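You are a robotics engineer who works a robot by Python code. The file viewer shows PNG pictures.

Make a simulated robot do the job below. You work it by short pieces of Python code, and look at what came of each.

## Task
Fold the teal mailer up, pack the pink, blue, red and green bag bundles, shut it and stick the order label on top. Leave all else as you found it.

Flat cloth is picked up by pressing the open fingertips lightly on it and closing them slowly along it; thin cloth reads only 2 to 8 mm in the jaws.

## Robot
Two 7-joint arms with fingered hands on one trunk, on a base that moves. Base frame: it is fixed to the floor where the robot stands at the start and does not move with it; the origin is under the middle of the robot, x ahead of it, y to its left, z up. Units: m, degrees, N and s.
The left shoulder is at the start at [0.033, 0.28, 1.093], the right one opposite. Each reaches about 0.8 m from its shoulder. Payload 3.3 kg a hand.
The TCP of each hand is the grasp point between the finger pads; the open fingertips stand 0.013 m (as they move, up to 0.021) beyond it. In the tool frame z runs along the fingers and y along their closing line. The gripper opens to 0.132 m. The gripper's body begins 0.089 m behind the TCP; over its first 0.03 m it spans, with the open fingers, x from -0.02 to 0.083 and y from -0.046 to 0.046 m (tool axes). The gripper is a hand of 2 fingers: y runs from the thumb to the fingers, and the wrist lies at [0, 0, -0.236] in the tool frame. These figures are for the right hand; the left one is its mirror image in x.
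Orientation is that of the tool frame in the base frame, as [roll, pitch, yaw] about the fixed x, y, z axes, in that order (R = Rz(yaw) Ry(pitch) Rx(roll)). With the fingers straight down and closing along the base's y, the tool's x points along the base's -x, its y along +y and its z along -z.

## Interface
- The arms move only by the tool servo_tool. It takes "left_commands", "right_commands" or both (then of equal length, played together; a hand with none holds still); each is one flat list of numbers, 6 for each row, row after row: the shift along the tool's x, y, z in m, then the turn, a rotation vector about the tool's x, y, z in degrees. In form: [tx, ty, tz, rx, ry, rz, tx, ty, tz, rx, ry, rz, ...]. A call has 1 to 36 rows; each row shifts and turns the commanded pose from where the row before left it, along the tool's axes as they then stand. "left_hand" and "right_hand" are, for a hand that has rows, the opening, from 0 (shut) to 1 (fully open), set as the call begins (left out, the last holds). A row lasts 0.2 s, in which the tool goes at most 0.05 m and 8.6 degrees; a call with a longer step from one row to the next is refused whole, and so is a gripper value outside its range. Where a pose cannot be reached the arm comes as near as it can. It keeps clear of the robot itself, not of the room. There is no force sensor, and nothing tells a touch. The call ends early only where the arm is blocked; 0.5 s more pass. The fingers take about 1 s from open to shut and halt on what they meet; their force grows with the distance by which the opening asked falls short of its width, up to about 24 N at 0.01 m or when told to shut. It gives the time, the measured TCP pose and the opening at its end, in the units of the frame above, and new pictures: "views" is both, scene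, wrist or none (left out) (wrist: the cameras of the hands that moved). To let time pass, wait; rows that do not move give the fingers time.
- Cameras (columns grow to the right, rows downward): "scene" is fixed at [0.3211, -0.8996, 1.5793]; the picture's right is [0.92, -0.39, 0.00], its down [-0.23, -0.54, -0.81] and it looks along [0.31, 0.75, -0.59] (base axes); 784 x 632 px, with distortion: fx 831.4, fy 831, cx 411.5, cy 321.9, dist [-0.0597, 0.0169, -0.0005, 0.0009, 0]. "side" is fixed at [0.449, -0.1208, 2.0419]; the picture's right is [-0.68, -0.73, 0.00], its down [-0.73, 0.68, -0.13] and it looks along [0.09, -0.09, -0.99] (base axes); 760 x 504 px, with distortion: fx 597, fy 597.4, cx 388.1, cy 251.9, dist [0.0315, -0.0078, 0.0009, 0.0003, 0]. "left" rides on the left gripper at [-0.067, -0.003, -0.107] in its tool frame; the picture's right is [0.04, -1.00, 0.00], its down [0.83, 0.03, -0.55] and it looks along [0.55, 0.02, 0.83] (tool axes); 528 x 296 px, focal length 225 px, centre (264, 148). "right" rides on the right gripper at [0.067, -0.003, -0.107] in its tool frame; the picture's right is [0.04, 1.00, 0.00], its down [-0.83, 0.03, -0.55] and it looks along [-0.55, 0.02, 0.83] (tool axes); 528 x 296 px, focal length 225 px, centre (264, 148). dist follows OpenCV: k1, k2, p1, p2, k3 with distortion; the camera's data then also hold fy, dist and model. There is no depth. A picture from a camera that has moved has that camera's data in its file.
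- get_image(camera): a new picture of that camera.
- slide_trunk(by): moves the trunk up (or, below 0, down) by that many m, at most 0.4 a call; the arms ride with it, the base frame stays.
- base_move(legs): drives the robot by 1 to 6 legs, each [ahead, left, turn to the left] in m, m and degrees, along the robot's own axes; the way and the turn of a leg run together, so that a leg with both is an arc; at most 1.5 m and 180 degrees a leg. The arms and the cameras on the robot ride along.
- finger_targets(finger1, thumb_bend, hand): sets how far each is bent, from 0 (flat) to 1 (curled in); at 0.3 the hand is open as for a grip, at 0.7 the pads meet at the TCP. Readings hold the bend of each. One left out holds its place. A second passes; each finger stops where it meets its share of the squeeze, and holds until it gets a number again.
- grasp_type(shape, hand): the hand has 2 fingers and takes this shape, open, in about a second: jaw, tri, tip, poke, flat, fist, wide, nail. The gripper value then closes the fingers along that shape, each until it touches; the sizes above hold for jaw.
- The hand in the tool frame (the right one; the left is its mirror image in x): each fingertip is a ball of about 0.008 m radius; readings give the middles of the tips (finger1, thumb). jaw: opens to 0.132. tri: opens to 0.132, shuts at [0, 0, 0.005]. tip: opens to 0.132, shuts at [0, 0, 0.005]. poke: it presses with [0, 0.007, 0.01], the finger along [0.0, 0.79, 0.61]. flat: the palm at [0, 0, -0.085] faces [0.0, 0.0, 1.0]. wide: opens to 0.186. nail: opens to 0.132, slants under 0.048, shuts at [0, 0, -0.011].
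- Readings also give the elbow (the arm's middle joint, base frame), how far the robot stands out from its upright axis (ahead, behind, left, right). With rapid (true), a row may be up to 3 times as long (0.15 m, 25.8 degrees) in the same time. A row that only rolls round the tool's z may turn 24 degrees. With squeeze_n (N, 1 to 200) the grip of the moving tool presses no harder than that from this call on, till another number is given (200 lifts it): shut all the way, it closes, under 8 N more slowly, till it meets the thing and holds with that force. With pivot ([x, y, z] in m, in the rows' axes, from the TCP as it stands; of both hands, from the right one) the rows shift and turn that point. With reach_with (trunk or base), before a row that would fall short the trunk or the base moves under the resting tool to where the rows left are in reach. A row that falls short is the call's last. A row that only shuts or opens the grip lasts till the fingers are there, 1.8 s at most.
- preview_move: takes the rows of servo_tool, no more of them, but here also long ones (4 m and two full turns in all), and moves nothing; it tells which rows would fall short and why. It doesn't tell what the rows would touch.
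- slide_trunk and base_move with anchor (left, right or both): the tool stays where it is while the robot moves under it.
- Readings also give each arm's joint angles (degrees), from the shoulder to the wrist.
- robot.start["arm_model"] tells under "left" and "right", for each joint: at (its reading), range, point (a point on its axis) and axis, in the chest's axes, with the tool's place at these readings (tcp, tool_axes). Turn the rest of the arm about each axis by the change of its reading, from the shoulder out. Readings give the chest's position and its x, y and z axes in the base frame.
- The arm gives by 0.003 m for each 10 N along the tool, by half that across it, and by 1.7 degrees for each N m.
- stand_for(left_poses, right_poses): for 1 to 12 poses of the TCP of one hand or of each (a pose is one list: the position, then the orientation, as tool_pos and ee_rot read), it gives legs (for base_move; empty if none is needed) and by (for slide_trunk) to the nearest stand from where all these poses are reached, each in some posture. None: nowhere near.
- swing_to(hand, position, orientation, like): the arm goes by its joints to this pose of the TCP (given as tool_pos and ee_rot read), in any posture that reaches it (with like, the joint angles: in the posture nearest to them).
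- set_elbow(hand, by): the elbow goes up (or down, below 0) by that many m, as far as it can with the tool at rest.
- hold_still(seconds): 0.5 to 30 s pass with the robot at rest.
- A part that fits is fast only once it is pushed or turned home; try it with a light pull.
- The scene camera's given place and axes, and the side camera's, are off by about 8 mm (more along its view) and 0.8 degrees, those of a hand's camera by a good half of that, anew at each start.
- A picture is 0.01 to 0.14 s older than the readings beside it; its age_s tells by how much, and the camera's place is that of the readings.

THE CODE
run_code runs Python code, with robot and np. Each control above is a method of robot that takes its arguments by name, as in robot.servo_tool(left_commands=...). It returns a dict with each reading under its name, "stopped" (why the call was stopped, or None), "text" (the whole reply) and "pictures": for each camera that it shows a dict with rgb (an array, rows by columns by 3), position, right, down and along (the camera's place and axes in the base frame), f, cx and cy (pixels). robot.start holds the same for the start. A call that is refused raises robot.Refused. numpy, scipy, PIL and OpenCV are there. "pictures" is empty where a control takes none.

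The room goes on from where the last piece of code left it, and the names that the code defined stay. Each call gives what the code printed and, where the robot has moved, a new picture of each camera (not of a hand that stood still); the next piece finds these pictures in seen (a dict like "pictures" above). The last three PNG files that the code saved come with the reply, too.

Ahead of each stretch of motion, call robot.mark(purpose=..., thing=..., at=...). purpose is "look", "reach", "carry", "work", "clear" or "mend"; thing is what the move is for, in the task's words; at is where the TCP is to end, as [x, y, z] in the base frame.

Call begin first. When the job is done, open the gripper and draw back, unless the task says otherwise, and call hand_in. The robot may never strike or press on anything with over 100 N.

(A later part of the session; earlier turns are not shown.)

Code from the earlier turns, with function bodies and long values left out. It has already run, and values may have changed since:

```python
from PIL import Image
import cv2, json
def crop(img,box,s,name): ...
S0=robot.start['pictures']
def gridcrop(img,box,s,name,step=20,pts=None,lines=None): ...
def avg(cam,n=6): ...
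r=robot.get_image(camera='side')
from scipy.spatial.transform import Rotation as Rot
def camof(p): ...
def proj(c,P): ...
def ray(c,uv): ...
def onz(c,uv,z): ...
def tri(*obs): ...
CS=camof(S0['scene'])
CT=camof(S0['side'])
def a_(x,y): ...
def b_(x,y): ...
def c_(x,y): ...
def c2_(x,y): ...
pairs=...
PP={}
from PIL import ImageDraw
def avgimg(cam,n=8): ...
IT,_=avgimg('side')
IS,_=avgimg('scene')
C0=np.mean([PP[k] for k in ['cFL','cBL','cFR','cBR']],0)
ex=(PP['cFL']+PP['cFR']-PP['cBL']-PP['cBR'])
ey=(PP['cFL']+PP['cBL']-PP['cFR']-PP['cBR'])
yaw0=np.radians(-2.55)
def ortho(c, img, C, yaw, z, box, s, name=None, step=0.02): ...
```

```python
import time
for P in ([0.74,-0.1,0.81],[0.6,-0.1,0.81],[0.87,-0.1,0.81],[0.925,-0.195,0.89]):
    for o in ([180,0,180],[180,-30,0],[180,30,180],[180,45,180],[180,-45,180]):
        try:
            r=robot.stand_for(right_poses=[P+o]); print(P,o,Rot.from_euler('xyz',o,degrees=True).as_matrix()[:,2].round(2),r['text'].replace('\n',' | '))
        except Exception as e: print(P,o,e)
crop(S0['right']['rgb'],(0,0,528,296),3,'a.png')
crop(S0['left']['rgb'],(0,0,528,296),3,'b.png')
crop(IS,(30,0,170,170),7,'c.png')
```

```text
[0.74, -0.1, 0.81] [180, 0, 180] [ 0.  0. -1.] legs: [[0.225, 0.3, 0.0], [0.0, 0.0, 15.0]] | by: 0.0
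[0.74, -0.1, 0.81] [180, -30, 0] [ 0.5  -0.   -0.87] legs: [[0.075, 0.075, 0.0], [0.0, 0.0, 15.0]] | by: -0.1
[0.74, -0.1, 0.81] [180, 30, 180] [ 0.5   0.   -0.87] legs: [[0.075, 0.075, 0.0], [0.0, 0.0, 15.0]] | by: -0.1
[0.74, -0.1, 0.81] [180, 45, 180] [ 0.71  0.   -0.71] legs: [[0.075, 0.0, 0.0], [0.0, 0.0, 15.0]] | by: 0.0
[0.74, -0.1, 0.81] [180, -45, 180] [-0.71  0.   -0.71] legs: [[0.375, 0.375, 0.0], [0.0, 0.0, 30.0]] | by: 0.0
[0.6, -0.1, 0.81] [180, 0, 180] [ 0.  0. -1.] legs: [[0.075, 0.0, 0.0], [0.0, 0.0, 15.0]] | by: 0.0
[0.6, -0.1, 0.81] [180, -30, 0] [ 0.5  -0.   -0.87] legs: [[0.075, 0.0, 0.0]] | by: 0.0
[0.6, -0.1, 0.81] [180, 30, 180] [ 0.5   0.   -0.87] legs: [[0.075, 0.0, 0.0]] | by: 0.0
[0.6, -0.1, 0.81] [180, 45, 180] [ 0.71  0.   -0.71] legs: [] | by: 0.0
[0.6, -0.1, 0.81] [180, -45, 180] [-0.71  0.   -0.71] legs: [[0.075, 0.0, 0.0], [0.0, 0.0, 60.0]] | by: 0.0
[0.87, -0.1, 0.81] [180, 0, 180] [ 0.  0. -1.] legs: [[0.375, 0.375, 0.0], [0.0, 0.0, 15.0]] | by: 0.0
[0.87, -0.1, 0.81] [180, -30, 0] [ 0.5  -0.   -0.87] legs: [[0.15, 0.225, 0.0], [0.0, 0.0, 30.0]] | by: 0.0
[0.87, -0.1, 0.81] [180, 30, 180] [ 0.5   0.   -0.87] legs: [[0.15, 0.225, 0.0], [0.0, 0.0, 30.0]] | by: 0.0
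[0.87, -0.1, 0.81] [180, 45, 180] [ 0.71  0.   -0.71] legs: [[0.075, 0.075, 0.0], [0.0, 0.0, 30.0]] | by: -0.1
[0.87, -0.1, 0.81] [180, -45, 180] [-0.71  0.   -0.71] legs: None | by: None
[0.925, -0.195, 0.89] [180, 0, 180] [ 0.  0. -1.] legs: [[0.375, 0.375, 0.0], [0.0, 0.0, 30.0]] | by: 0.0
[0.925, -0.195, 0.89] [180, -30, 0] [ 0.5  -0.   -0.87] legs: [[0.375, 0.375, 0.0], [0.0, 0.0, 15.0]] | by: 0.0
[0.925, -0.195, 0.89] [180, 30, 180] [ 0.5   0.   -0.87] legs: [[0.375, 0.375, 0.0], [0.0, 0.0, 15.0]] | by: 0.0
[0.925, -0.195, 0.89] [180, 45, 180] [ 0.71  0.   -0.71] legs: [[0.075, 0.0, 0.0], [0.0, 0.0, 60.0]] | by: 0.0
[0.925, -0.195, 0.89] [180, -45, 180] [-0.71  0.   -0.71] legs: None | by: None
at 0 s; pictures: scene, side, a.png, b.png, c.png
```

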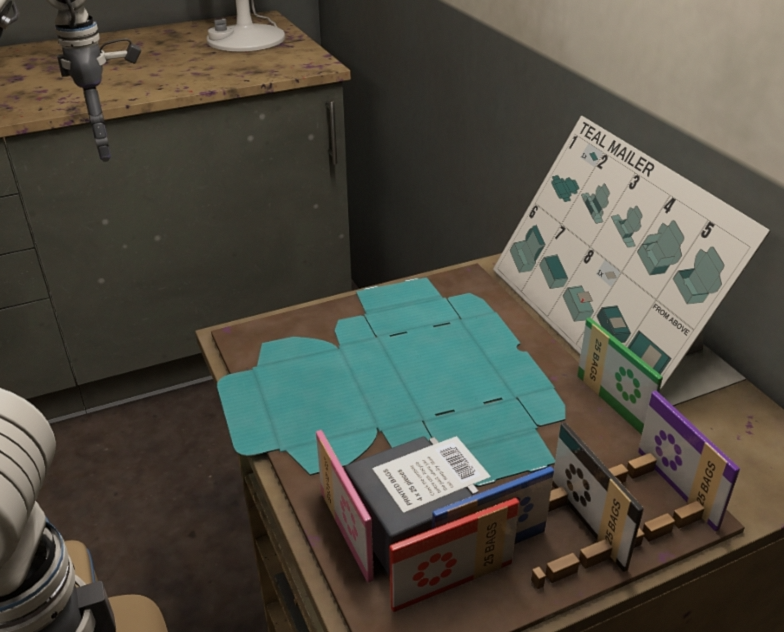

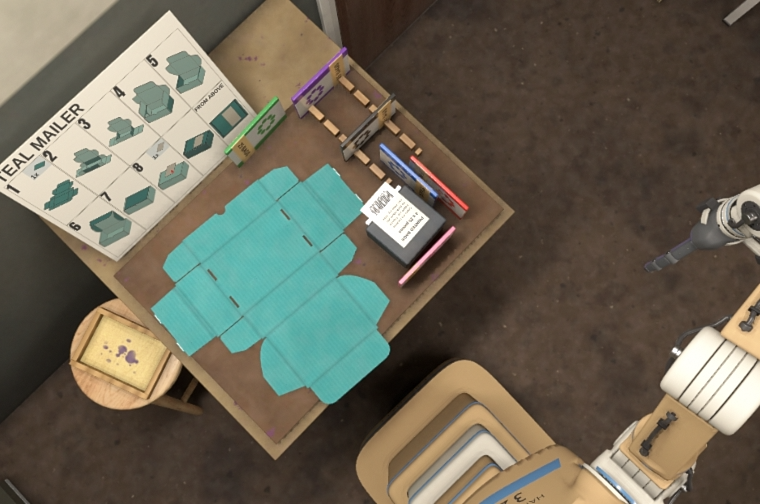

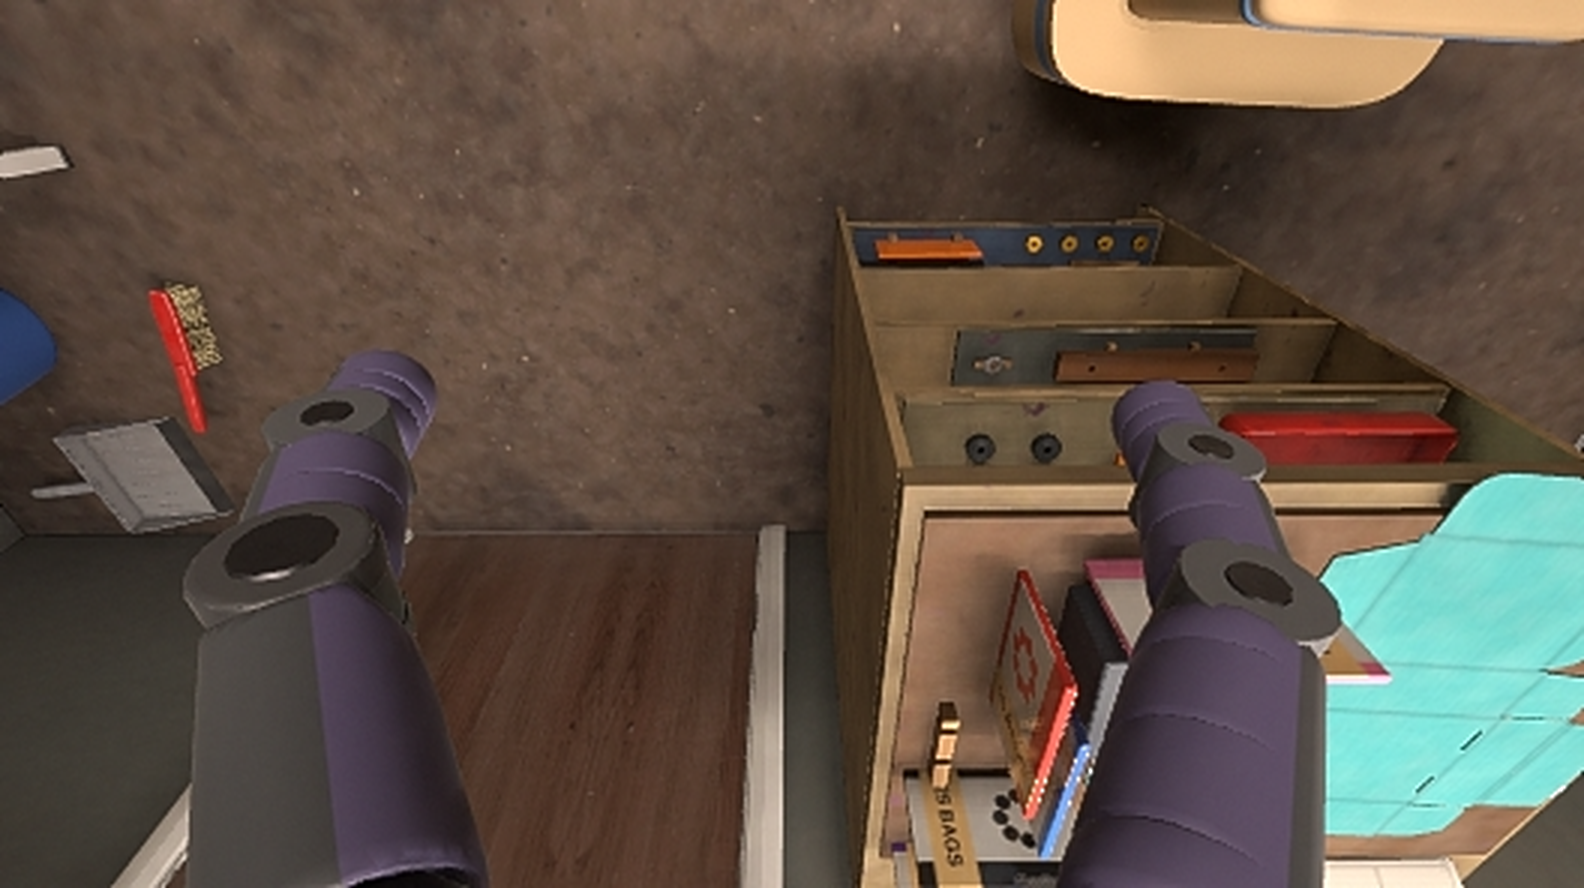

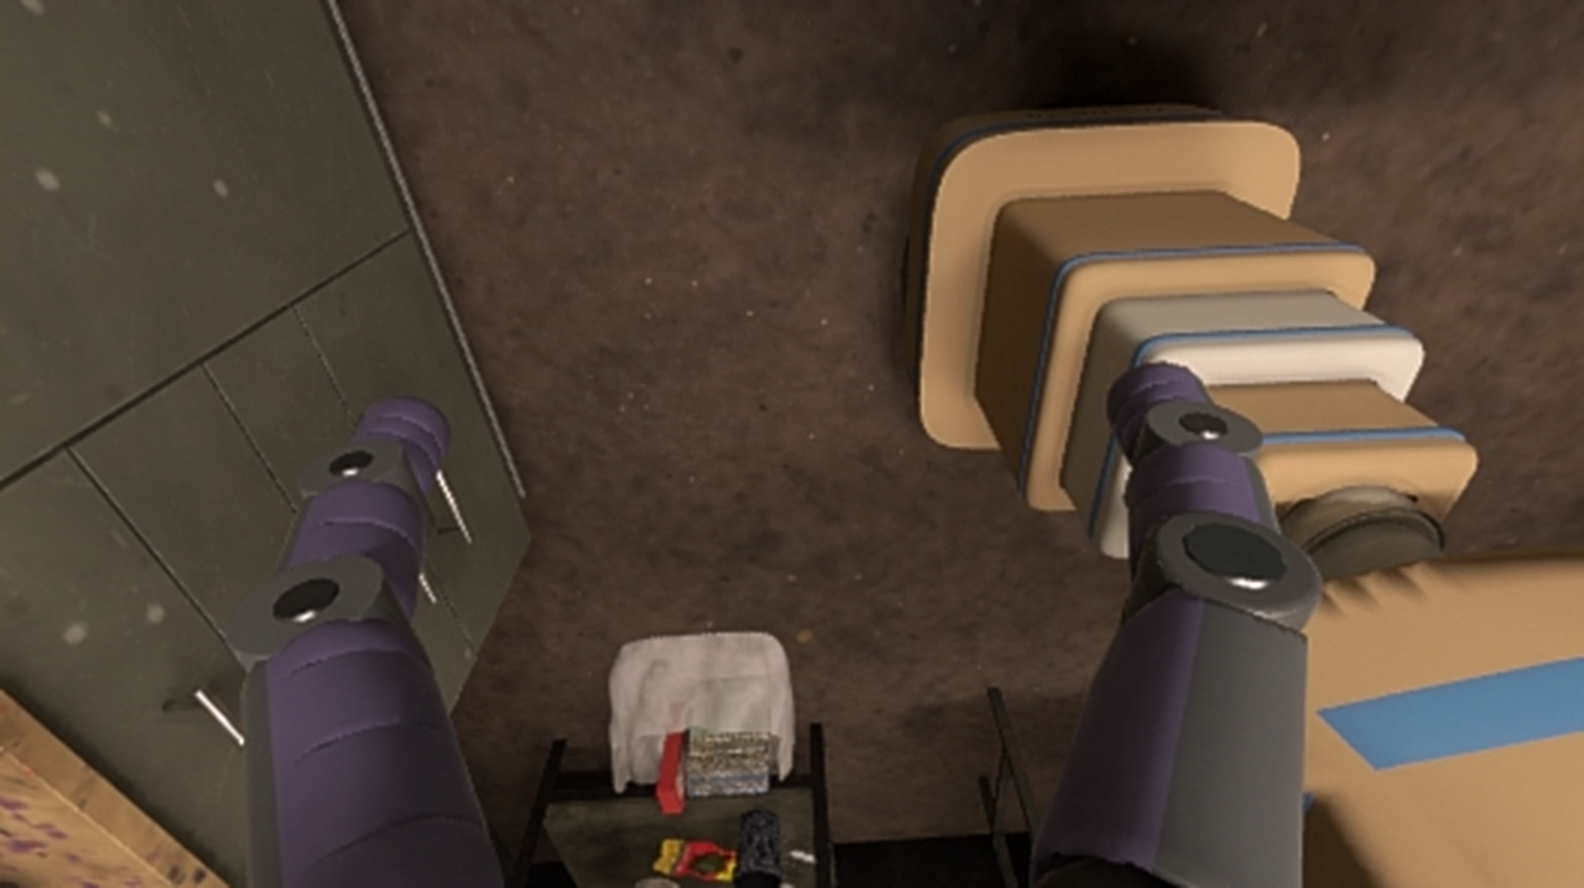

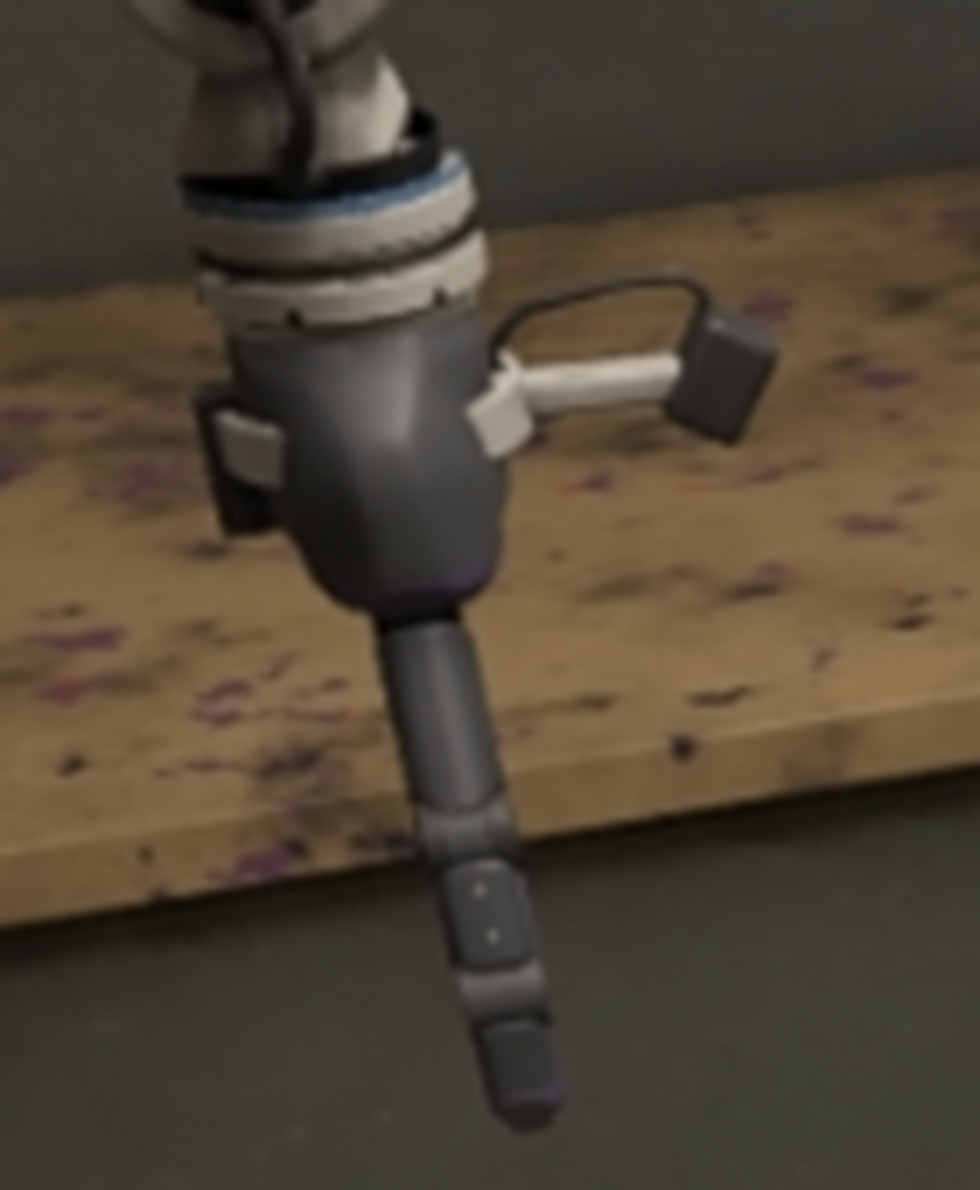

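```python
CR0=camof(S0['right']);CL0=camof(S0['left'])
def w_(x,y): return (x/3-0.5+1/6,y/3-0.5+1/6)
gridcrop(IT,(330,330,640,504),4,'a.png')
gridcrop(IS,(180,300,330,480),7,'b.png',step=10)
gridcrop(IS,(600,450,784,632),7,'c.png',step=10)
# table near right top corner / mat corner
print('tab NR',tri((CT,c_(1523,908)),(CR0,w_(903,485))))
print('mat NR',tri((CT,c_(1472,895)),(CR0,w_(924,515))))
print('floor corners',onz(CR0,w_(840,207),0),onz(CR0,w_(1150,205),0))
for z in (0.15,0.2,0.25,0.3):
    print(z,'side',onz(CT,(410,392),z),onz(CT,(520,412),z),onz(CT,(362,490),z),'R',onz(CR0,w_(1250,104),z),onz(CR0,w_(1053,20),z),'L',onz(CL0,w_(1120,123),z),onz(CL0,w_(925,300),z))
# finger joints in the tool frame
def tool_of(r,h): return np.array(r[h+'_tool_pos']),Rot.from_euler('xyz',r[h+'_ee_rot'],degrees=True).as_matrix()
p,R=tool_of(robot.start,'right')
for uv in [(283,548),(328,411),(1259,583),(1211,446)]:
    d=R.T@ray(CR0,w_(*uv));o=R.T@(CR0['pos']-p)
    print([ (o+d*(x-o[0])/d[0]).round(4) for x in (0.009,0.012)])
for f in [(0.0001,0.0738,0.005),(-0.0004,-0.0735,0.0045)]: print(proj(CR0,p+R@np.array(f))*3)
```

```text
tab NR (array([ 0.448 , -0.4836,  0.7996]), np.float64(0.0012861753095414895))
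mat NR (array([ 0.4662, -0.4683,  0.8103]), np.float64(0.0007363152001350761))
floor corners [ 0.4603 -0.4794  0.    ] [0.4359 0.0466 0.    ]
0.15 side [ 0.2594 -0.0369  0.15  ] [-0.0141 -0.2442  0.15  ] [0.148 0.267 0.15 ] R [0.2632 0.06   0.15  ] [ 0.1776 -0.2351  0.15  ] L [0.2465 0.0164 0.15  ] [0.0036 0.2647 0.15  ]
0.2 side [ 0.2644 -0.0391  0.2   ] [-0.0019 -0.2409  0.2   ] [0.156  0.2567 0.2   ] R [0.2585 0.0292 0.2   ] [ 0.177  -0.2516  0.2   ] L [0.2546 0.0381 0.2   ] [0.0237 0.2741 0.2   ]
0.25 side [ 0.2694 -0.0414  0.25  ] [ 0.0104 -0.2377  0.25  ] [0.1639 0.2465 0.25  ] R [ 0.2538 -0.0016  0.25  ] [ 0.1765 -0.2681  0.25  ] L [0.2626 0.0598 0.25  ] [0.0437 0.2835 0.25  ]
0.3 side [ 0.2744 -0.0436  0.3   ] [ 0.0226 -0.2344  0.3   ] [0.1719 0.2362 0.3   ] R [ 0.2491 -0.0324  0.3   ] [ 0.176  -0.2846  0.3   ] L [0.2706 0.0815 0.3   ] [0.0638 0.2929 0.3   ]
[array([ 0.009 , -0.0606, -0.046 ]), array([ 0.012 , -0.0575, -0.0491])]
[array([ 0.009 , -0.0731, -0.0142]), array([ 0.012 , -0.0694, -0.019 ])]
[array([ 0.009 ,  0.0594, -0.0473]), array([ 0.012 ,  0.0563, -0.0504])]
[array([ 0.009 ,  0.0699, -0.0159]), array([ 0.012 ,  0.0662, -0.0207])]
[[1157.0312  424.2169]]
[[397.2062 402.279 ]]
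at 0 s; pictures: a.png, b.png, c.png
```

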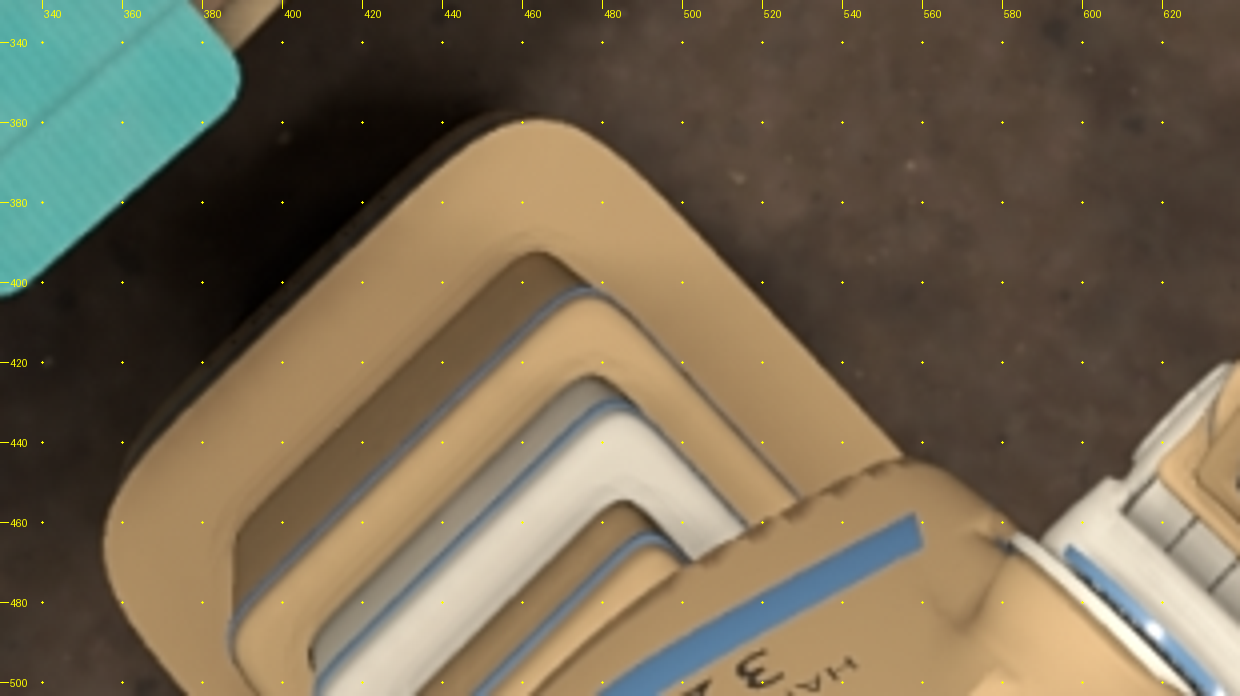

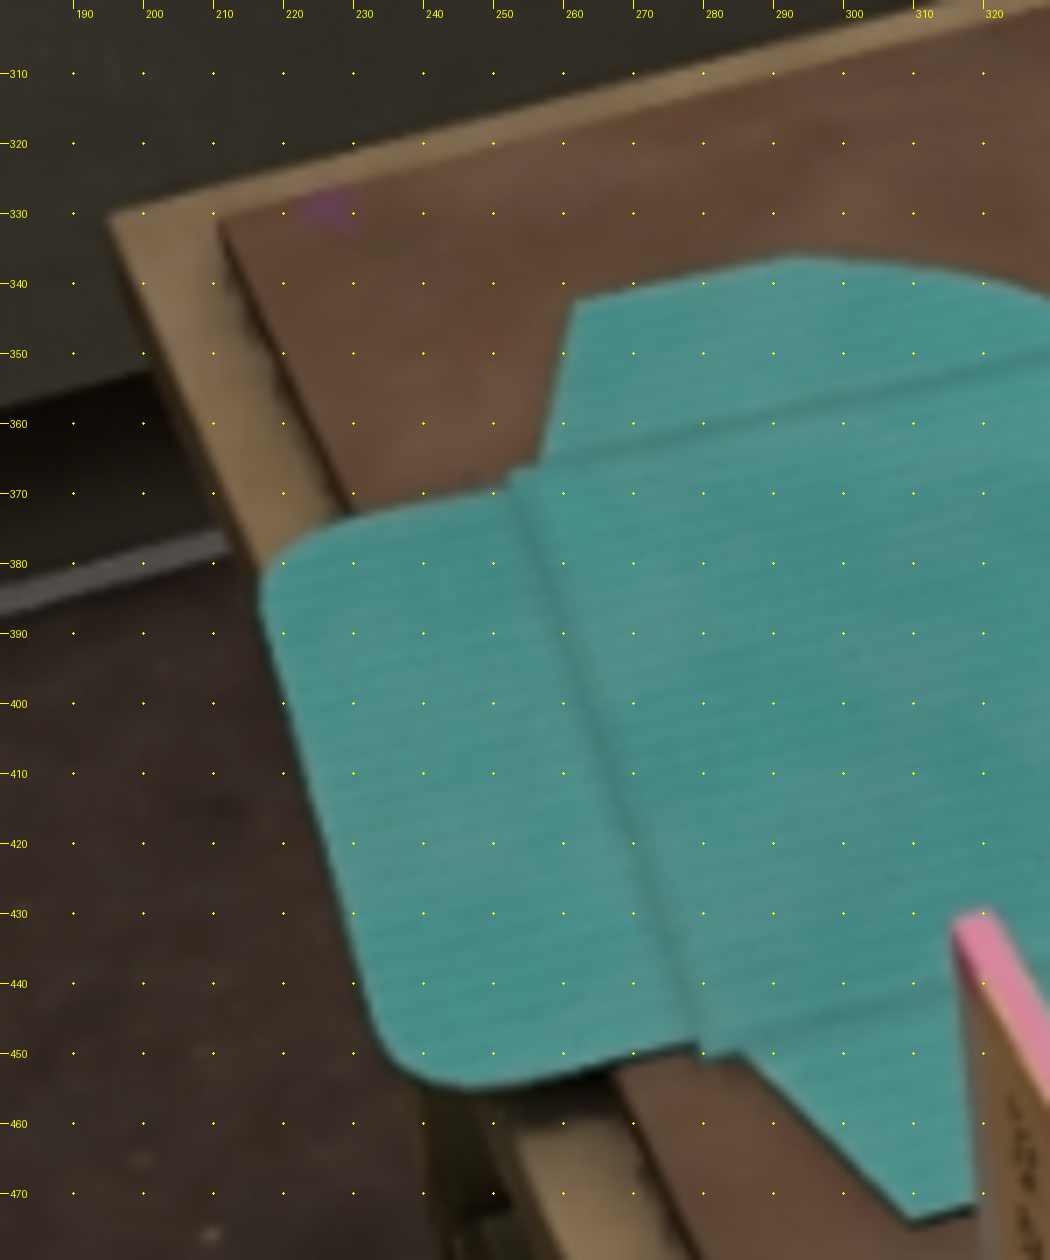

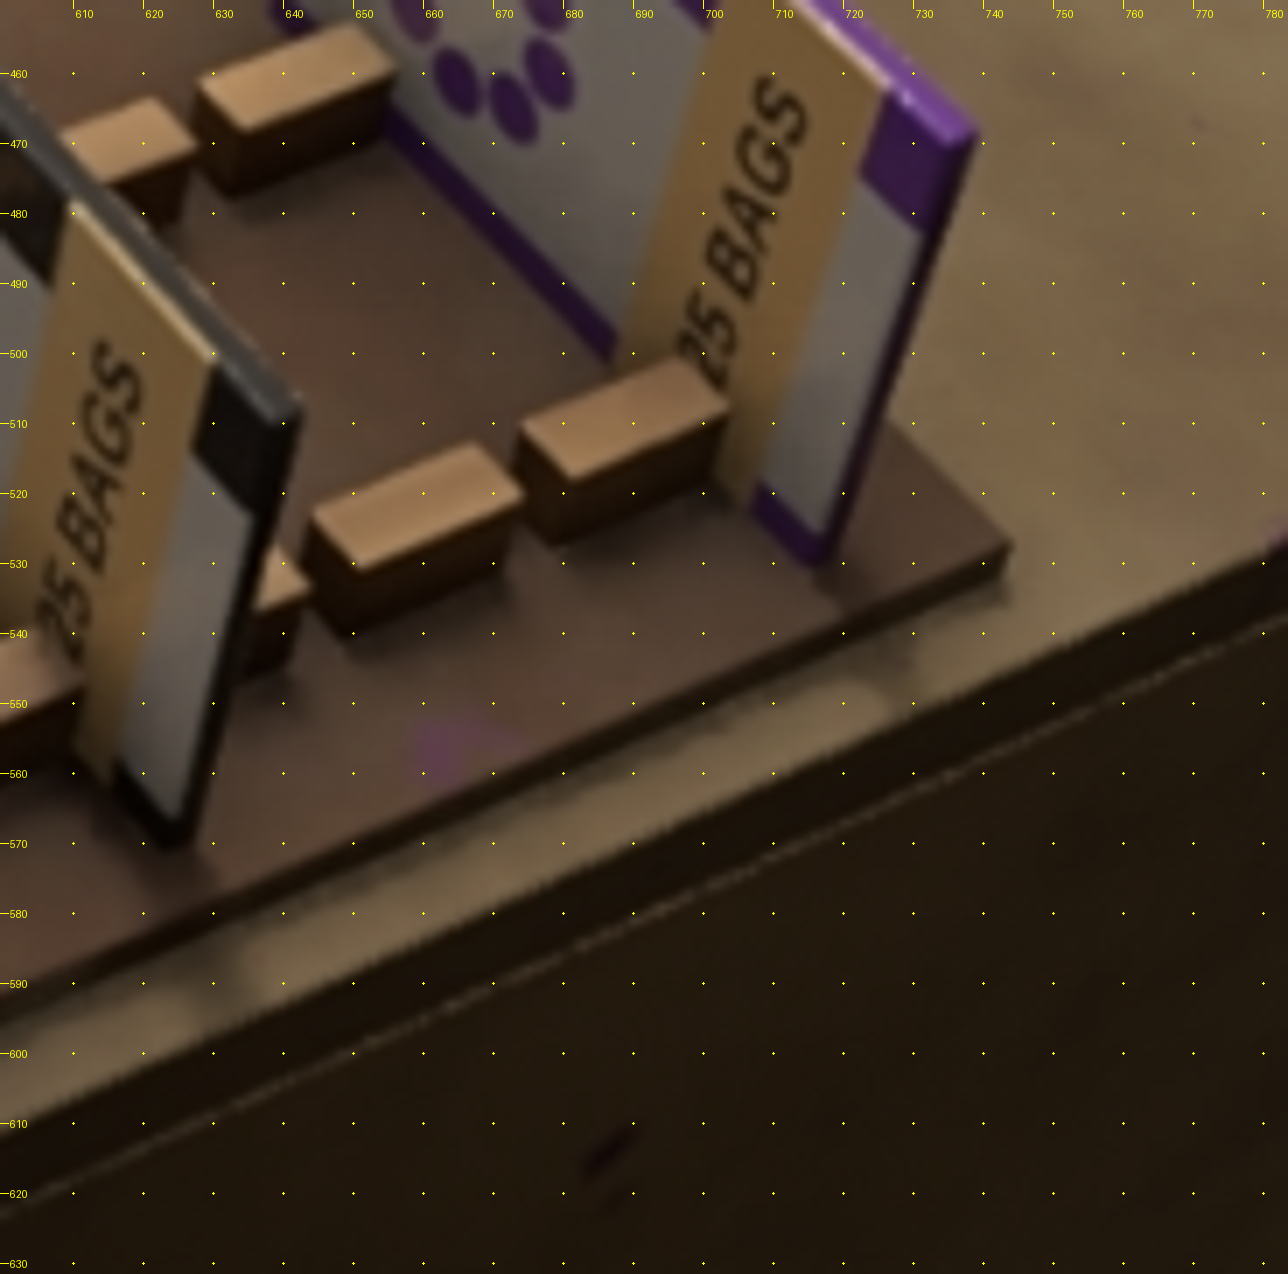

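```python
def s_(x,y): return (330+x/4-0.5,330+y/4-0.5)
for n,u,v in [('s1R',(585,288),(1368,250)),('s1L',(229,640),(1062,260)),('s2R',(615,400),(1418,332)),('s3R',(648,535),(1464,435)),('baseR',(535,119),(1288,128)),('baseL',(104,540),(955,150))]:
    print(n,tri((CT,s_(*u)),(CL0,w_(*v))))
print('tabNL',tri((CT,(276,459)),(CS,(195,330.3))))
AM=robot.start['arm_model']
def fk(h,q,full=False):
    m=AM[h];R=np.eye(3);t=np.zeros(3);pts=[];axs=[]
    for i in range(7):
        a=np.array(m['axis'][i]);a=a/np.linalg.norm(a);p=np.array(m['point'][i])
        pts.append(R@p+t);axs.append(R@a)
        Ri=Rot.from_rotvec(a*np.radians(q[i]-m['at'][i])).as_matrix()
        t=R@(p-Ri@p)+t;R=R@Ri
    P=R@np.array(m['tcp'])+t;T=R@np.array(m['tool_axes']).T
    return (P,T,np.array(pts),np.array(axs)) if full else (P,T)
def chest_of(r): return np.array(r['chest position']),np.array(r['chest axes']).T
for h in ('left','right'):
    cp,cR=chest_of(robot.start);P,T,pts,axs=fk(h,robot.start[h+'_joint angles'],True)
    print(h,cp+cR@P,robot.start[h+'_tool_pos']);print(cR@T);print(cp+pts@cR.T)
    for e in (2,10,20,30,45,60,90,144):
        q=list(robot.start[h+'_joint angles']);q[3]=e;_,_,pts,_=fk(h,q,True);print(e,np.linalg.norm(pts[5]-pts[1]).round(3),end='; ')
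    print()
    P,T,pts,axs=fk(h,[0,0,0,0,0,0,0],True);print(P,T,pts,axs)
```

```text
s1R (array([ 0.1526, -0.1596,  0.4295]), np.float64(0.0004919114528525085))
s1L (array([0.1486, 0.1644, 0.4136]), np.float64(0.0016250027472486292))
s2R (array([ 0.1192, -0.1242,  0.5672]), np.float64(0.0006004299806046114))
s3R (array([ 0.0829, -0.0876,  0.6876]), np.float64(0.00019935782173168652))
baseR (array([ 0.2216, -0.2284,  0.1283]), np.float64(0.005209865952050552))
baseL (array([0.2161, 0.2343, 0.1334]), np.float64(0.002361774040091556))
tabNL (array([0.4132, 0.2221, 0.7899]), np.float64(0.0014579666865845446))
left [0.3362 0.4564 1.0543] [0.34, 0.4576, 1.0517]
[[-1.      0.0012  0.0023]
 [ 0.0012  1.      0.0003]
 [-0.0023  0.0004 -1.    ]]
[[0.0326 0.2127 1.0929]
 [0.0326 0.2788 1.0928]
 [0.0845 0.2702 1.1627]
 [0.2127 0.2777 1.3235]
 [0.2799 0.4659 1.3332]
 [0.3357 0.4562 1.2906]
 [0.3358 0.4563 1.2356]]
2 0.503; 10 0.505; 20 0.504; 30 0.5; 45 0.487; 60 0.466; 90 0.402; 144 0.234; 
[ 0.0193  0.2803 -0.7957] [[-0.0002  1.      0.0032]
 [ 1.      0.0002 -0.0006]
 [-0.0006  0.0032 -1.    ]] [[ 0.0167  0.2147  0.0007]
 [ 0.0167  0.2808  0.0007]
 [ 0.017   0.2807 -0.0867]
 [ 0.0459  0.2806 -0.2904]
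 [ 0.0183  0.2804 -0.4885]
 [ 0.0184  0.2804 -0.5594]
 [ 0.0187  0.2804 -0.6144]] [[ 0.     -1.      0.0005]
 [ 1.      0.      0.003 ]
 [-0.003   0.0006  1.    ]
 [ 0.0001 -1.      0.0006]
 [ 1.      0.0001  0.0031]
 [ 0.0001 -1.      0.0005]
 [-0.0032  0.0006  1.    ]]
right [ 0.2295 -0.5734  1.0734] [0.2338, -0.5734, 1.0717]
[[-1.      0.      0.0028]
 [ 0.0001  1.      0.0007]
 [-0.0028  0.0007 -1.    ]]
[[ 0.0326 -0.2156  1.0929]
 [ 0.0326 -0.2816  1.0928]
 [ 0.0684 -0.2945  1.1716]
 [ 0.1524 -0.3526  1.3502]
 [ 0.169  -0.5517  1.3406]
 [ 0.2288 -0.5735  1.3098]
 [ 0.229  -0.5735  1.2548]]
2 0.523; 10 0.525; 20 0.524; 30 0.519; 45 0.505; 60 0.482; 90 0.414; 144 0.232; 
[ 0.0192 -0.2799 -0.7954] [[ 0.0001  1.      0.0031]
 [ 1.     -0.0001 -0.0005]
 [-0.0005  0.0031 -1.    ]] [[ 0.0167 -0.2136  0.0009]
 [ 0.0167 -0.2796  0.001 ]
 [ 0.017  -0.2796 -0.0865]
 [ 0.046  -0.2796 -0.2902]
 [ 0.0184 -0.2798 -0.4883]
 [ 0.0185 -0.2798 -0.559 ]
 [ 0.0187 -0.2798 -0.6141]] [[ 0.     -1.      0.0005]
 [-1.     -0.     -0.0031]
 [ 0.0031 -0.0004 -1.    ]
 [-0.     -1.      0.0005]
 [-1.      0.0001 -0.0031]
 [-0.0001 -1.      0.0005]
 [ 0.0031 -0.0005 -1.    ]]
at 0 s; pictures: none, as the robot has not moved
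```

```python
CH_R=chest_of(robot.start)[1]
def chest_at(xr,yr,hd=0,dz=0):
    Rz=Rot.from_euler('z',hd,degrees=True).as_matrix()
    return np.array([xr,yr,0])+Rz@np.array([0.0169+0.003,0,1.0932-0.002+dz]),Rz@CH_R
def ik(h,P,T,ch,q0,qref=None,iters=60,margin=3):
    cp,cR=ch;Pc=cR.T@(np.array(P)-cp);Tc=cR.T@T
    rg=np.array(AM[h]['range']);lo=rg[:,0]+margin;hi=rg[:,1]-margin;lo[3]=8
    q=np.clip(np.array(q0,float),lo,hi);mid=(lo+hi)/2;half=(hi-lo)/2
    for it in range(iters):
        p,t,pts,axs=fk(h,q,True)
        e=np.r_[Pc-p,0.2*Rot.from_matrix(Tc@t.T).as_rotvec()]
        J=np.vstack([np.cross(axs,p-pts).T,0.2*axs.T])
        g=-((q-mid)/half)**5*0.15 if qref is None else np.radians(np.array(qref)-q)*0.2
        if it>iters-12: g=g*0
        free=np.ones(7,bool)
        for _ in range(3):
            Jf=J*free;Ji=Jf.T@np.linalg.inv(Jf@Jf.T+2e-5*np.eye(6))
            dq=Ji@e+(np.eye(7)-Ji@Jf)@(g*free)
            b=((q<=lo+1e-6)&(dq<0))|((q>=hi-1e-6)&(dq>0))
            if not (b&free).any():break
            free&=~b
        dq=np.degrees(dq*free);m=np.abs(dq).max()
        if m>15:dq*=15/m
        q=np.clip(q+dq,lo,hi)
    p,t,pts,_=fk(h,q,True)
    return q,np.linalg.norm(Pc-p)+0.2*np.linalg.norm(Rot.from_matrix(Tc@t.T).as_rotvec()),cp+pts@cR.T
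def unit(v): v=np.array(v,float);return v/np.linalg.norm(v)
def ori(z,y):
    z=unit(z);y=np.array(y,float);y=unit(y-z*(y@z));return np.column_stack([np.cross(y,z),y,z])
def iks(h,P,T,ch,n=8,seed=0):
    rs=np.random.RandomState(seed);rg=np.array(AM[h]['range']);out=[]
    for i in range(n):
        q0=[70,30,0,50,0,0,0] if i==0 else rs.uniform(rg[:,0],rg[:,1])*0.8
        q,e,pts=ik(h,P,T,ch,q0)
        if e<0.001 and not any(np.abs(q-o[0]).max()<12 for o in out): out.append((q,pts))
    return out
ch=chest_at(0.125,0.07,0)
t0=time.time()
for h,P,T in [('left',[0.55,0.08,0.81],ori([0,0,-1],[0,1,0])),('left',[0.52,0.18,0.81],ori([0,0,-1],[0,1,0])),('left',[0.60,0.08,0.81],ori([0,0,-1],[0,1,0])),
  ('left',[0.74,0.12,0.81],ori([.55,-.45,-.7],[.63,.77,0])),('right',[0.38,0.03,0.785],ori([0.2,1,0],[-1,0,0])),('right',[0.575,0.04,0.85],ori([0.8,.5,-0.35],[0,0,1]))]:
    print(h,P)
    for q,pts in iks(h,P,T,ch): print('   ',q.round(0),'elbow',pts[3].round(2))
print(time.time()-t0)
```

```text
left [0.55, 0.08, 0.81]
    [ 112.  -16. -119.   64.  -66.   30.  -98.] elbow [0.42 0.25 1.16]
left [0.52, 0.18, 0.81]
    [ 114.    6. -115.   95.  -65.   19.  -92.] elbow [0.44 0.36 1.18]
left [0.6, 0.08, 0.81]
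left [0.74, 0.12, 0.81]
    [ 47. -10.  -1.  69. -47. -66. 106.] elbow [0.38 0.3  0.9 ]
    [ 100.   13. -121.   74.  -21.   -6. -154.] elbow [0.45 0.39 1.11]
    [ 53.   0. -18.  66. -56. -54. 130.] elbow [0.4  0.34 0.92]
right [0.38, 0.03, 0.785]
    [  0.  43. -41. 114. -26.  22. -69.] elbow [ 0.17 -0.39  0.86]
    [ -8.  32. -21. 113. -47.  19. -75.] elbow [ 0.14 -0.35  0.84]
    [ 35.  52. -97. 114.  15.  22. -57.] elbow [ 0.26 -0.42  0.92]
    [  9.  48. -56. 114. -13.  23. -65.] elbow [ 0.2  -0.41  0.88]
right [0.575, 0.04, 0.85]
    [ 10.  11. -40. 126.   4. -56.  11.] elbow [ 0.22 -0.25  0.81]
3.3137311935424805
at 0 s; pictures: none, as the robot has not moved
```

```python
from scipy.spatial.transform import Slerp
def Rz(a): return Rot.from_euler('z',a,degrees=True).as_matrix()
def Rax(ax,a): return Rot.from_rotvec(unit(ax)*np.radians(a)).as_matrix()
def lerp(a,b,s): return (a[0]*(1-s)+b[0]*s, a[1]@Rot.from_rotvec(Rot.from_matrix(a[1].T@b[1]).as_rotvec()*s).as_matrix())
def dense(ws,dp=0.02,da=8):
    out=[ws[0]]
    for a,b in zip(ws[:-1],ws[1:]):
        n=int(np.ceil(max(np.linalg.norm(a[0]-b[0])/dp,np.degrees(Rot.from_matrix(a[1].T@b[1]).magnitude())/da,1e-6)))
        out+=[lerp(a,b,(i+1)/n) for i in range(n)]
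    return out
def follow(h,ws,ch,q0,show=True):
    q=np.array(q0,float);res=[]
    for i,(a,b) in enumerate(zip([ws[0]]+ws[:-1],ws)):
        em=0
        for P,T in dense([a,b])[1:]:
            q,e,pts=ik(h,P,T,ch,q,iters=18);em=max(em,e)
        res.append((q,em))
        if show: print('   ',i,np.round(b[0],3),q.round(0),'err %.4f'%em,'elbow',pts[3].round(2))
    return res
class Box:
    def __init__(s,x,y,yaw,z=0.799): s.c=np.array([x,y,z]);s.yaw=yaw;s.R=Rz(yaw)
    def p(s,u,v,w): return s.c+s.R@np.array([u,v,w])/1000
    def d(s,*a): return s.R@np.array(a,float)
    def pose(s,uvw,z,y): return (s.p(*uvw),ori(s.d(*z),s.d(*y)))
    def loc(s,P): return (np.array(P)-s.c)@s.R*1000
sd=lambda a:np.sin(np.radians(a));cd=lambda a:np.cos(np.radians(a))
ch=chest_at(0.11,0.02,0)
B0=Box(0.74,-0.024,-2.55)
for yaw1 in (0,25):
  B1=Box(0.585,0.075,yaw1)
  for sgn in (1,-1):
    print('yaw',yaw1,'sgn',sgn)
    ws=[B0.pose((-30,20,13),(sd(40),0,-cd(40)),(0,sgn,0)),B1.pose((-30,20,13),(sd(25),0,-cd(25)),(0,sgn,0)),
        B1.pose((25,88,13),(0,-sd(45),-cd(45)),(sgn,0,0)),B1.pose((0,0,13),(0,0,-1),(0,sgn,0))]
    for q,pts in iks('left',*ws[0],ch)[:3]:
        print('  start',q.round(0));follow('left',ws,ch,q)
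```

```text
yaw 0 sgn 1
  start [ 55. -19. -45.  57.  17. -77. 120.]
    0 [ 0.711 -0.003  0.812] [ 55. -19. -45.  57.  17. -77. 120.] err 0.0000 elbow [0.37 0.19 0.94]
    1 [0.555 0.095 0.812] [  30.   -5.  -35.  110.   -8. -112.  133.] err 0.0253 elbow [0.3  0.26 0.84]
    2 [0.61  0.163 0.812] [  57.  -20.   46.   63.   -7. -112.   -7.] err 0.0526 elbow [0.38 0.22 0.94]
    3 [0.585 0.075 0.812] [  48.  -18.  -24.   72.   11. -112.  109.] err 0.0584 elbow [0.36 0.2  0.91]
  start [  89.  -18.  -91.   39.  -60.  -34. -135.]
    0 [ 0.711 -0.003  0.812] [  89.  -18.  -91.   39.  -60.  -34. -135.] err 0.0000 elbow [0.41 0.18 1.07]
    1 [0.555 0.095 0.812] [ 112.    0. -113.  102.  -68.  -11.  -79.] err 0.0000 elbow [0.43 0.28 1.17]
    2 [0.61  0.163 0.812] [  93.   20. -144.   42.   29.   68. -169.] err 0.0644 elbow [0.43 0.38 1.06]
    3 [0.585 0.075 0.812] [ 109.  -15. -125.   51.  -67.   36. -112.] err 0.0600 elbow [0.42 0.21 1.15]
yaw 0 sgn -1
  start [ 64. -14. -49.  54. -31. -74. -12.]
    0 [ 0.711 -0.003  0.812] [ 65. -14. -49.  54. -32. -74. -10.] err 0.0000 elbow [0.4  0.21 0.97]
    1 [0.555 0.095 0.812] [  31.   -5.  -35.  110.   -6. -112.  -48.] err 0.0253 elbow [0.3  0.26 0.84]
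    2 [0.61  0.163 0.812] [  60.  -20.   56.   60.  -30. -112. -169.] err 0.0704 elbow [0.39 0.22 0.95]
    3 [0.585 0.075 0.812] [  47.  -19.  -17.   73.   -5. -112.  -61.] err 0.0593 elbow [0.35 0.2  0.91]
  start [ 84. -16. -78.  40. -59. -46.  35.]
    0 [ 0.711 -0.003  0.812] [ 82. -16. -75.  41. -58. -49.  31.] err 0.0000 elbow [0.42 0.2  1.04]
    1 [0.555 0.095 0.812] [ 112.    0. -113.  102.  -69.  -11.  101.] err 0.0000 elbow [0.43 0.28 1.17]
    2 [0.61  0.163 0.812] [ 90.  34. -96.  68. -51.  36. -45.] err 0.0000 elbow [0.4  0.44 1.07]
    3 [0.585 0.075 0.812] [ 108.  -15. -122.   49.  -71.   34.   66.] err 0.0000 elbow [0.42 0.2  1.15]
  start [ 58. -16. -47.  58.  -3. -78. -41.]
    0 [ 0.711 -0.003  0.812] [ 58. -16. -47.  58.  -6. -78. -38.] err 0.0000 elbow [0.38 0.2  0.95]
    1 [0.555 0.095 0.812] [  34.   -0.  -43.  110.    9. -112.  -55.] err 0.0253 elbow [0.31 0.28 0.85]
    2 [0.61  0.163 0.812] [  60.  -20.   56.   60.  -30. -112. -169.] err 0.0704 elbow [0.39 0.22 0.95]
    3 [0.585 0.075 0.812] [  47.  -19.  -17.   73.   -5. -112.  -61.] err 0.0593 elbow [0.35 0.2  0.91]
yaw 25 sgn 1
  start [ 55. -19. -45.  57.  17. -77. 120.]
    0 [ 0.711 -0.003  0.812] [ 55. -19. -45.  57.  17. -77. 120.] err 0.0000 elbow [0.37 0.19 0.94]
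    1 [0.549 0.08  0.812] [  38.   -2.  -49.  102.    2. -112.  159.] err 0.0562 elbow [0.33 0.27 0.86]
    2 [0.57  0.165 0.812] [  26.  -20.    5.  111.   43. -112.  -11.] err 0.0426 elbow [0.28 0.2  0.85]
    3 [0.585 0.075 0.812] [  46.  -17.  -24.   75.   10. -112.  134.] err 0.0623 elbow [0.35 0.2  0.91]
  start [  89.  -18.  -91.   39.  -60.  -34. -135.]
    0 [ 0.711 -0.003  0.812] [  89.  -18.  -91.   39.  -60.  -34. -135.] err 0.0000 elbow [0.41 0.18 1.07]
    1 [0.549 0.08  0.812] [ 115.  -14. -117.   89.  -73.    1.  -54.] err 0.0000 elbow [0.41 0.2  1.18]
    2 [0.57  0.165 0.812] [ 119.   35. -144.  110.   -6.    3. -169.] err 0.0290 elbow [0.38 0.45 1.18]
    3 [0.585 0.075 0.812] [ 109.  -15. -123.   50.  -69.   35.  -88.] err 0.0000 elbow [0.42 0.2  1.15]
yaw 25 sgn -1
  start [ 64. -14. -49.  54. -31. -74. -12.]
    0 [ 0.711 -0.003  0.812] [ 65. -14. -49.  54. -32. -74. -10.] err 0.0000 elbow [0.4  0.21 0.97]
    1 [0.549 0.08  0.812] [  38.   -3.  -47.  102.   -2. -112.  -18.] err 0.0568 elbow [0.32 0.27 0.86]
    2 [0.57  0.165 0.812] [  25.  -20.    2.  114.   25. -112. -169.] err 0.0538 elbow [0.27 0.2  0.85]
    3 [0.585 0.075 0.812] [  47.  -17.  -24.   74.   10. -112.  -46.] err 0.0614 elbow [0.35 0.2  0.91]
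  start [ 84. -16. -78.  40. -59. -46.  35.]
    0 [ 0.711 -0.003  0.812] [ 82. -16. -75.  41. -58. -49.  31.] err 0.0000 elbow [0.42 0.2  1.04]
    1 [0.549 0.08  0.812] [  35.   -4.  -43.  102.  -11. -112.  -14.] err 0.0584 elbow [0.32 0.26 0.86]
    2 [0.57  0.165 0.812] [  25.  -20.    2.  114.   25. -112. -169.] err 0.0538 elbow [0.27 0.2  0.85]
    3 [0.585 0.075 0.812] [  47.  -17.  -24.   74.   10. -112.  -46.] err 0.0614 elbow [0.35 0.2  0.91]
  start [ 58. -16. -47.  58.  -3. -78. -41.]
    0 [ 0.711 -0.003  0.812] [ 58. -16. -47.  58.  -6. -78. -38.] err 0.0000 elbow [0.38 0.2  0.95]
    1 [0.549 0.08  0.812] [  35.   -4.  -43.  102.  -11. -112.  -14.] err 0.0583 elbow [0.32 0.26 0.86]
    2 [0.57  0.165 0.812] [  25.  -20.    2.  114.   25. -112. -169.] err 0.0538 elbow [0.27 0.2  0.85]
    3 [0.585 0.075 0.812] [  47.  -17.  -24.   74.   10. -112.  -46.] err 0.0614 elbow [0.35 0.2  0.91]
at 0 s; pictures: none, as the robot has not moved
```

```python
ST={'r':robot.start};CMD={};LOG=[]
def rpy(T): return Rot.from_matrix(T).as_euler('xyz',degrees=True).tolist()
def upd(r,sync=()):
    ST['r']=r
    for h in sync: CMD[h]=tool_of(r,h)
    if r.get('stopped'): print('STOPPED:',r['stopped'])
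    return r
def tips(h,r=None):
    r=r or ST['r'];p,R=tool_of(r,h);return p+np.array(r[h+'_fingertips'])@R.T
def rep(hs=('left','right')):
    r=ST['r']
    for h in hs:
        p,R=tool_of(r,h);s=''
        if h in CMD: s=' dev mm %s deg %s'%(((p-CMD[h][0])*1000).round(1),np.degrees(Rot.from_matrix(R@CMD[h][1].T).as_rotvec()).round(1))
        print(h,p,s,'gap',r[h+'_finger_gap'],'q',r[h+'_joint angles'],'tips',r[h+'_fingertips'])
def chest(): 
    cp,cR=chest_of(ST['r']);return cp+cR@np.array([0.003,0,-0.002]),cR
robot.mark(purpose='reach',thing='teal mailer',at=[0.45,0.458,1.05])
r=upd(robot.base_move(legs=[[0.11,0,0]]),('left','right'));print(r['text'])
```

```text
clock: 2.1
left_tool_pos: [0.4487, 0.4566, 1.0516]
left_ee_rot: [179.9, 0.0, -179.9]
left_finger_gap: 0.1321
left_shape: jaw
left_bend: [0.3, 0.3]
left_fingertips: [[-0.0004, 0.0743, 0.0051], [-0.0002, -0.075, 0.0046]]
left_joint angles: [147.0, -5.6, 104.2, 89.6, 83.7, 53.0, -80.1]
left_elbow: [0.3238, 0.2813, 1.3254]
right_tool_pos: [0.3419, -0.5719, 1.0722]
right_ee_rot: [179.9, -0.1, -180.0]
right_finger_gap: 0.1317
right_shape: jaw
right_bend: [0.3, 0.3]
right_fingertips: [[0.0001, 0.0738, 0.005], [-0.0004, -0.0735, 0.0045]]
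right_joint angles: [159.2, 8.6, 95.5, 90.1, 66.3, 64.1, 70.0]
right_elbow: [0.2626, -0.3523, 1.3488]
trunk travel left (down, up): [-0.375, 0.386]
robot x, y, heading: [0.108, 0.001, -0.3]
stands out: [0.431, 0.296, 0.54, 0.657]
chest position: [0.1249, 0.0001, 1.0934]
chest axes: [[0.9978, 0.001, -0.0663], [-0.001, 1.0, 0.0005], [0.0663, -0.0005, 0.9978]]
at 2 s; pictures: scene, right, left, side
```

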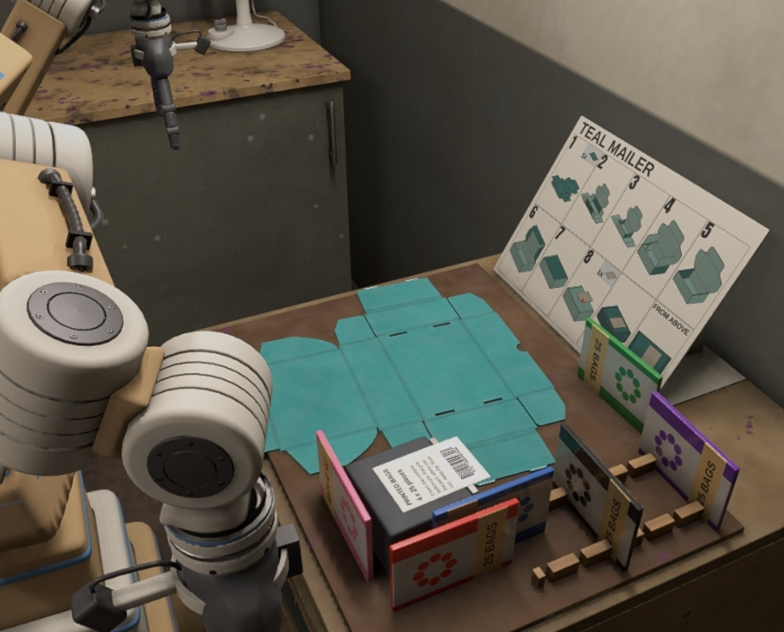

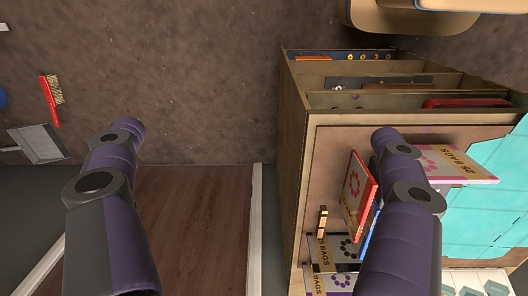

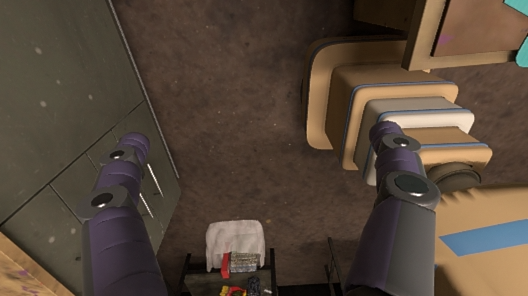

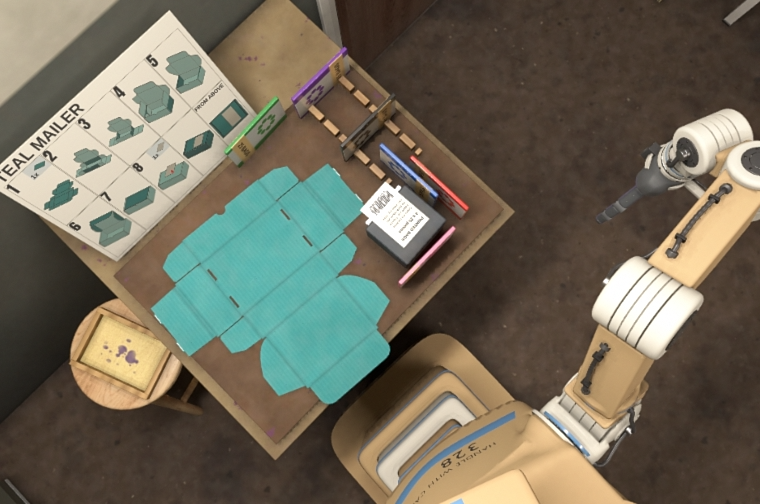

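```python
PICS=[('start',S0,robot.start),('p1',dict(seen),ST['r'])]
ch=chest()
hov=B0.pose((-60,40,130),(sd(40),0,-cd(40)),(0,1,0))
q,e,pts=ik('left',*hov,ch,[100,-5,-105,60,-60,-20,-115],qref=[105,-5,-110,60,-60,-20,-115]);print(q,e,pts[3])
qL=q
q0=np.array(ST['r']['left_joint angles'])
def simswing(h,q0,q1,n=12):
    ch=chest()
    for s in np.linspace(0,1,n+1):
        P,T,pts,_=fk(h,q0+(q1-q0)*s,True);print(round(s,2),(ch[0]+ch[1]@P).round(2),'z',(ch[1]@T)[:,2].round(2),'wrist',(ch[0]+ch[1]@pts[5]).round(2),'elb',(ch[0]+ch[1]@pts[3]).round(2))
simswing('left',q0,qL)
B1=Box(0.585,0.075,0)
ws=[hov,B0.pose((-30,35,13),(sd(40),0,-cd(40)),(0,1,0)),B1.pose((-30,35,13),(sd(25),0,-cd(25)),(0,1,0)),
        B1.pose((25,88,13),(0,-sd(38),-cd(38)),(-1,0,0)),B1.pose((0,0,13),(0,0,-1),(0,1,0))]
follow('left',ws,ch,qL);
```

```text
[ 113.3117   -8.0834 -102.0046   67.3464  -72.2028  -14.6473 -107.0117] 9.948271368648492e-16 [0.414  0.2127 1.1811]
0.0 [0.45 0.46 1.05] z [ 0.  0. -1.] wrist [0.45 0.46 1.29] elb [0.32 0.28 1.32]
0.08 [0.42 0.58 1.11] z [ 0.04  0.36 -0.93] wrist [0.41 0.5  1.33] elb [0.33 0.28 1.32]
0.17 [0.35 0.68 1.21] z [-0.06  0.7  -0.71] wrist [0.36 0.51 1.38] elb [0.33 0.28 1.31]
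0.25 [0.26 0.7  1.36] z [-0.26  0.9  -0.35] wrist [0.32 0.49 1.44] elb [0.34 0.27 1.31]
0.33 [0.17 0.64 1.51] z [-0.49  0.87  0.08] wrist [0.28 0.43 1.49] elb [0.34 0.26 1.3 ]
0.42 [0.11 0.49 1.64] z [-0.65  0.59  0.48] wrist [0.27 0.35 1.53] elb [0.35 0.26 1.3 ]
0.5 [0.11 0.28 1.71] z [-0.68  0.13  0.72] wrist [0.27 0.25 1.54] elb [0.36 0.25 1.29]
0.58 [0.17 0.06 1.69] z [-0.55 -0.39  0.74] wrist [0.3  0.15 1.52] elb [0.37 0.24 1.27]
0.67 [ 0.27 -0.13  1.59] z [-0.3  -0.81  0.51] wrist [0.34 0.06 1.46] elb [0.38 0.23 1.26]
0.75 [ 0.4  -0.23  1.41] z [ 0.03 -0.99  0.12] wrist [0.4  0.   1.38] elb [0.39 0.22 1.24]
0.83 [ 0.53 -0.23  1.21] z [ 0.33 -0.89 -0.31] wrist [ 0.45 -0.02  1.29] elb [0.4  0.22 1.22]
0.92 [ 0.62 -0.14  1.04] z [ 0.55 -0.53 -0.65] wrist [ 0.5  -0.01  1.19] elb [0.41 0.21 1.2 ]
1.0 [0.68 0.02 0.93] z [ 0.64 -0.03 -0.77] wrist [0.53 0.03 1.11] elb [0.41 0.21 1.18]
    0 [0.682 0.019 0.929] [ 115.   -8. -105.   68.  -70.  -13. -105.] err 0.0000 elbow [0.41 0.21 1.19]
    1 [0.712 0.012 0.812] [  95.  -11. -103.   52.  -60.  -26. -122.] err 0.0000 elbow [0.42 0.2  1.09]
    2 [0.555 0.11  0.812] [ 113.    7. -114.  108.  -68.  -13.  -81.] err 0.0000 elbow [0.42 0.29 1.18]
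    3 [0.61  0.163 0.812] [ 94.  32. -98.  67. -57.  33. -47.] err 0.0000 elbow [0.41 0.41 1.09]
    4 [0.585 0.075 0.812] [ 111.  -11. -126.   57.  -65.   35. -110.] err 0.0000 elbow [0.42 0.21 1.16]
at 2 s; pictures: none, as the robot has not moved
```

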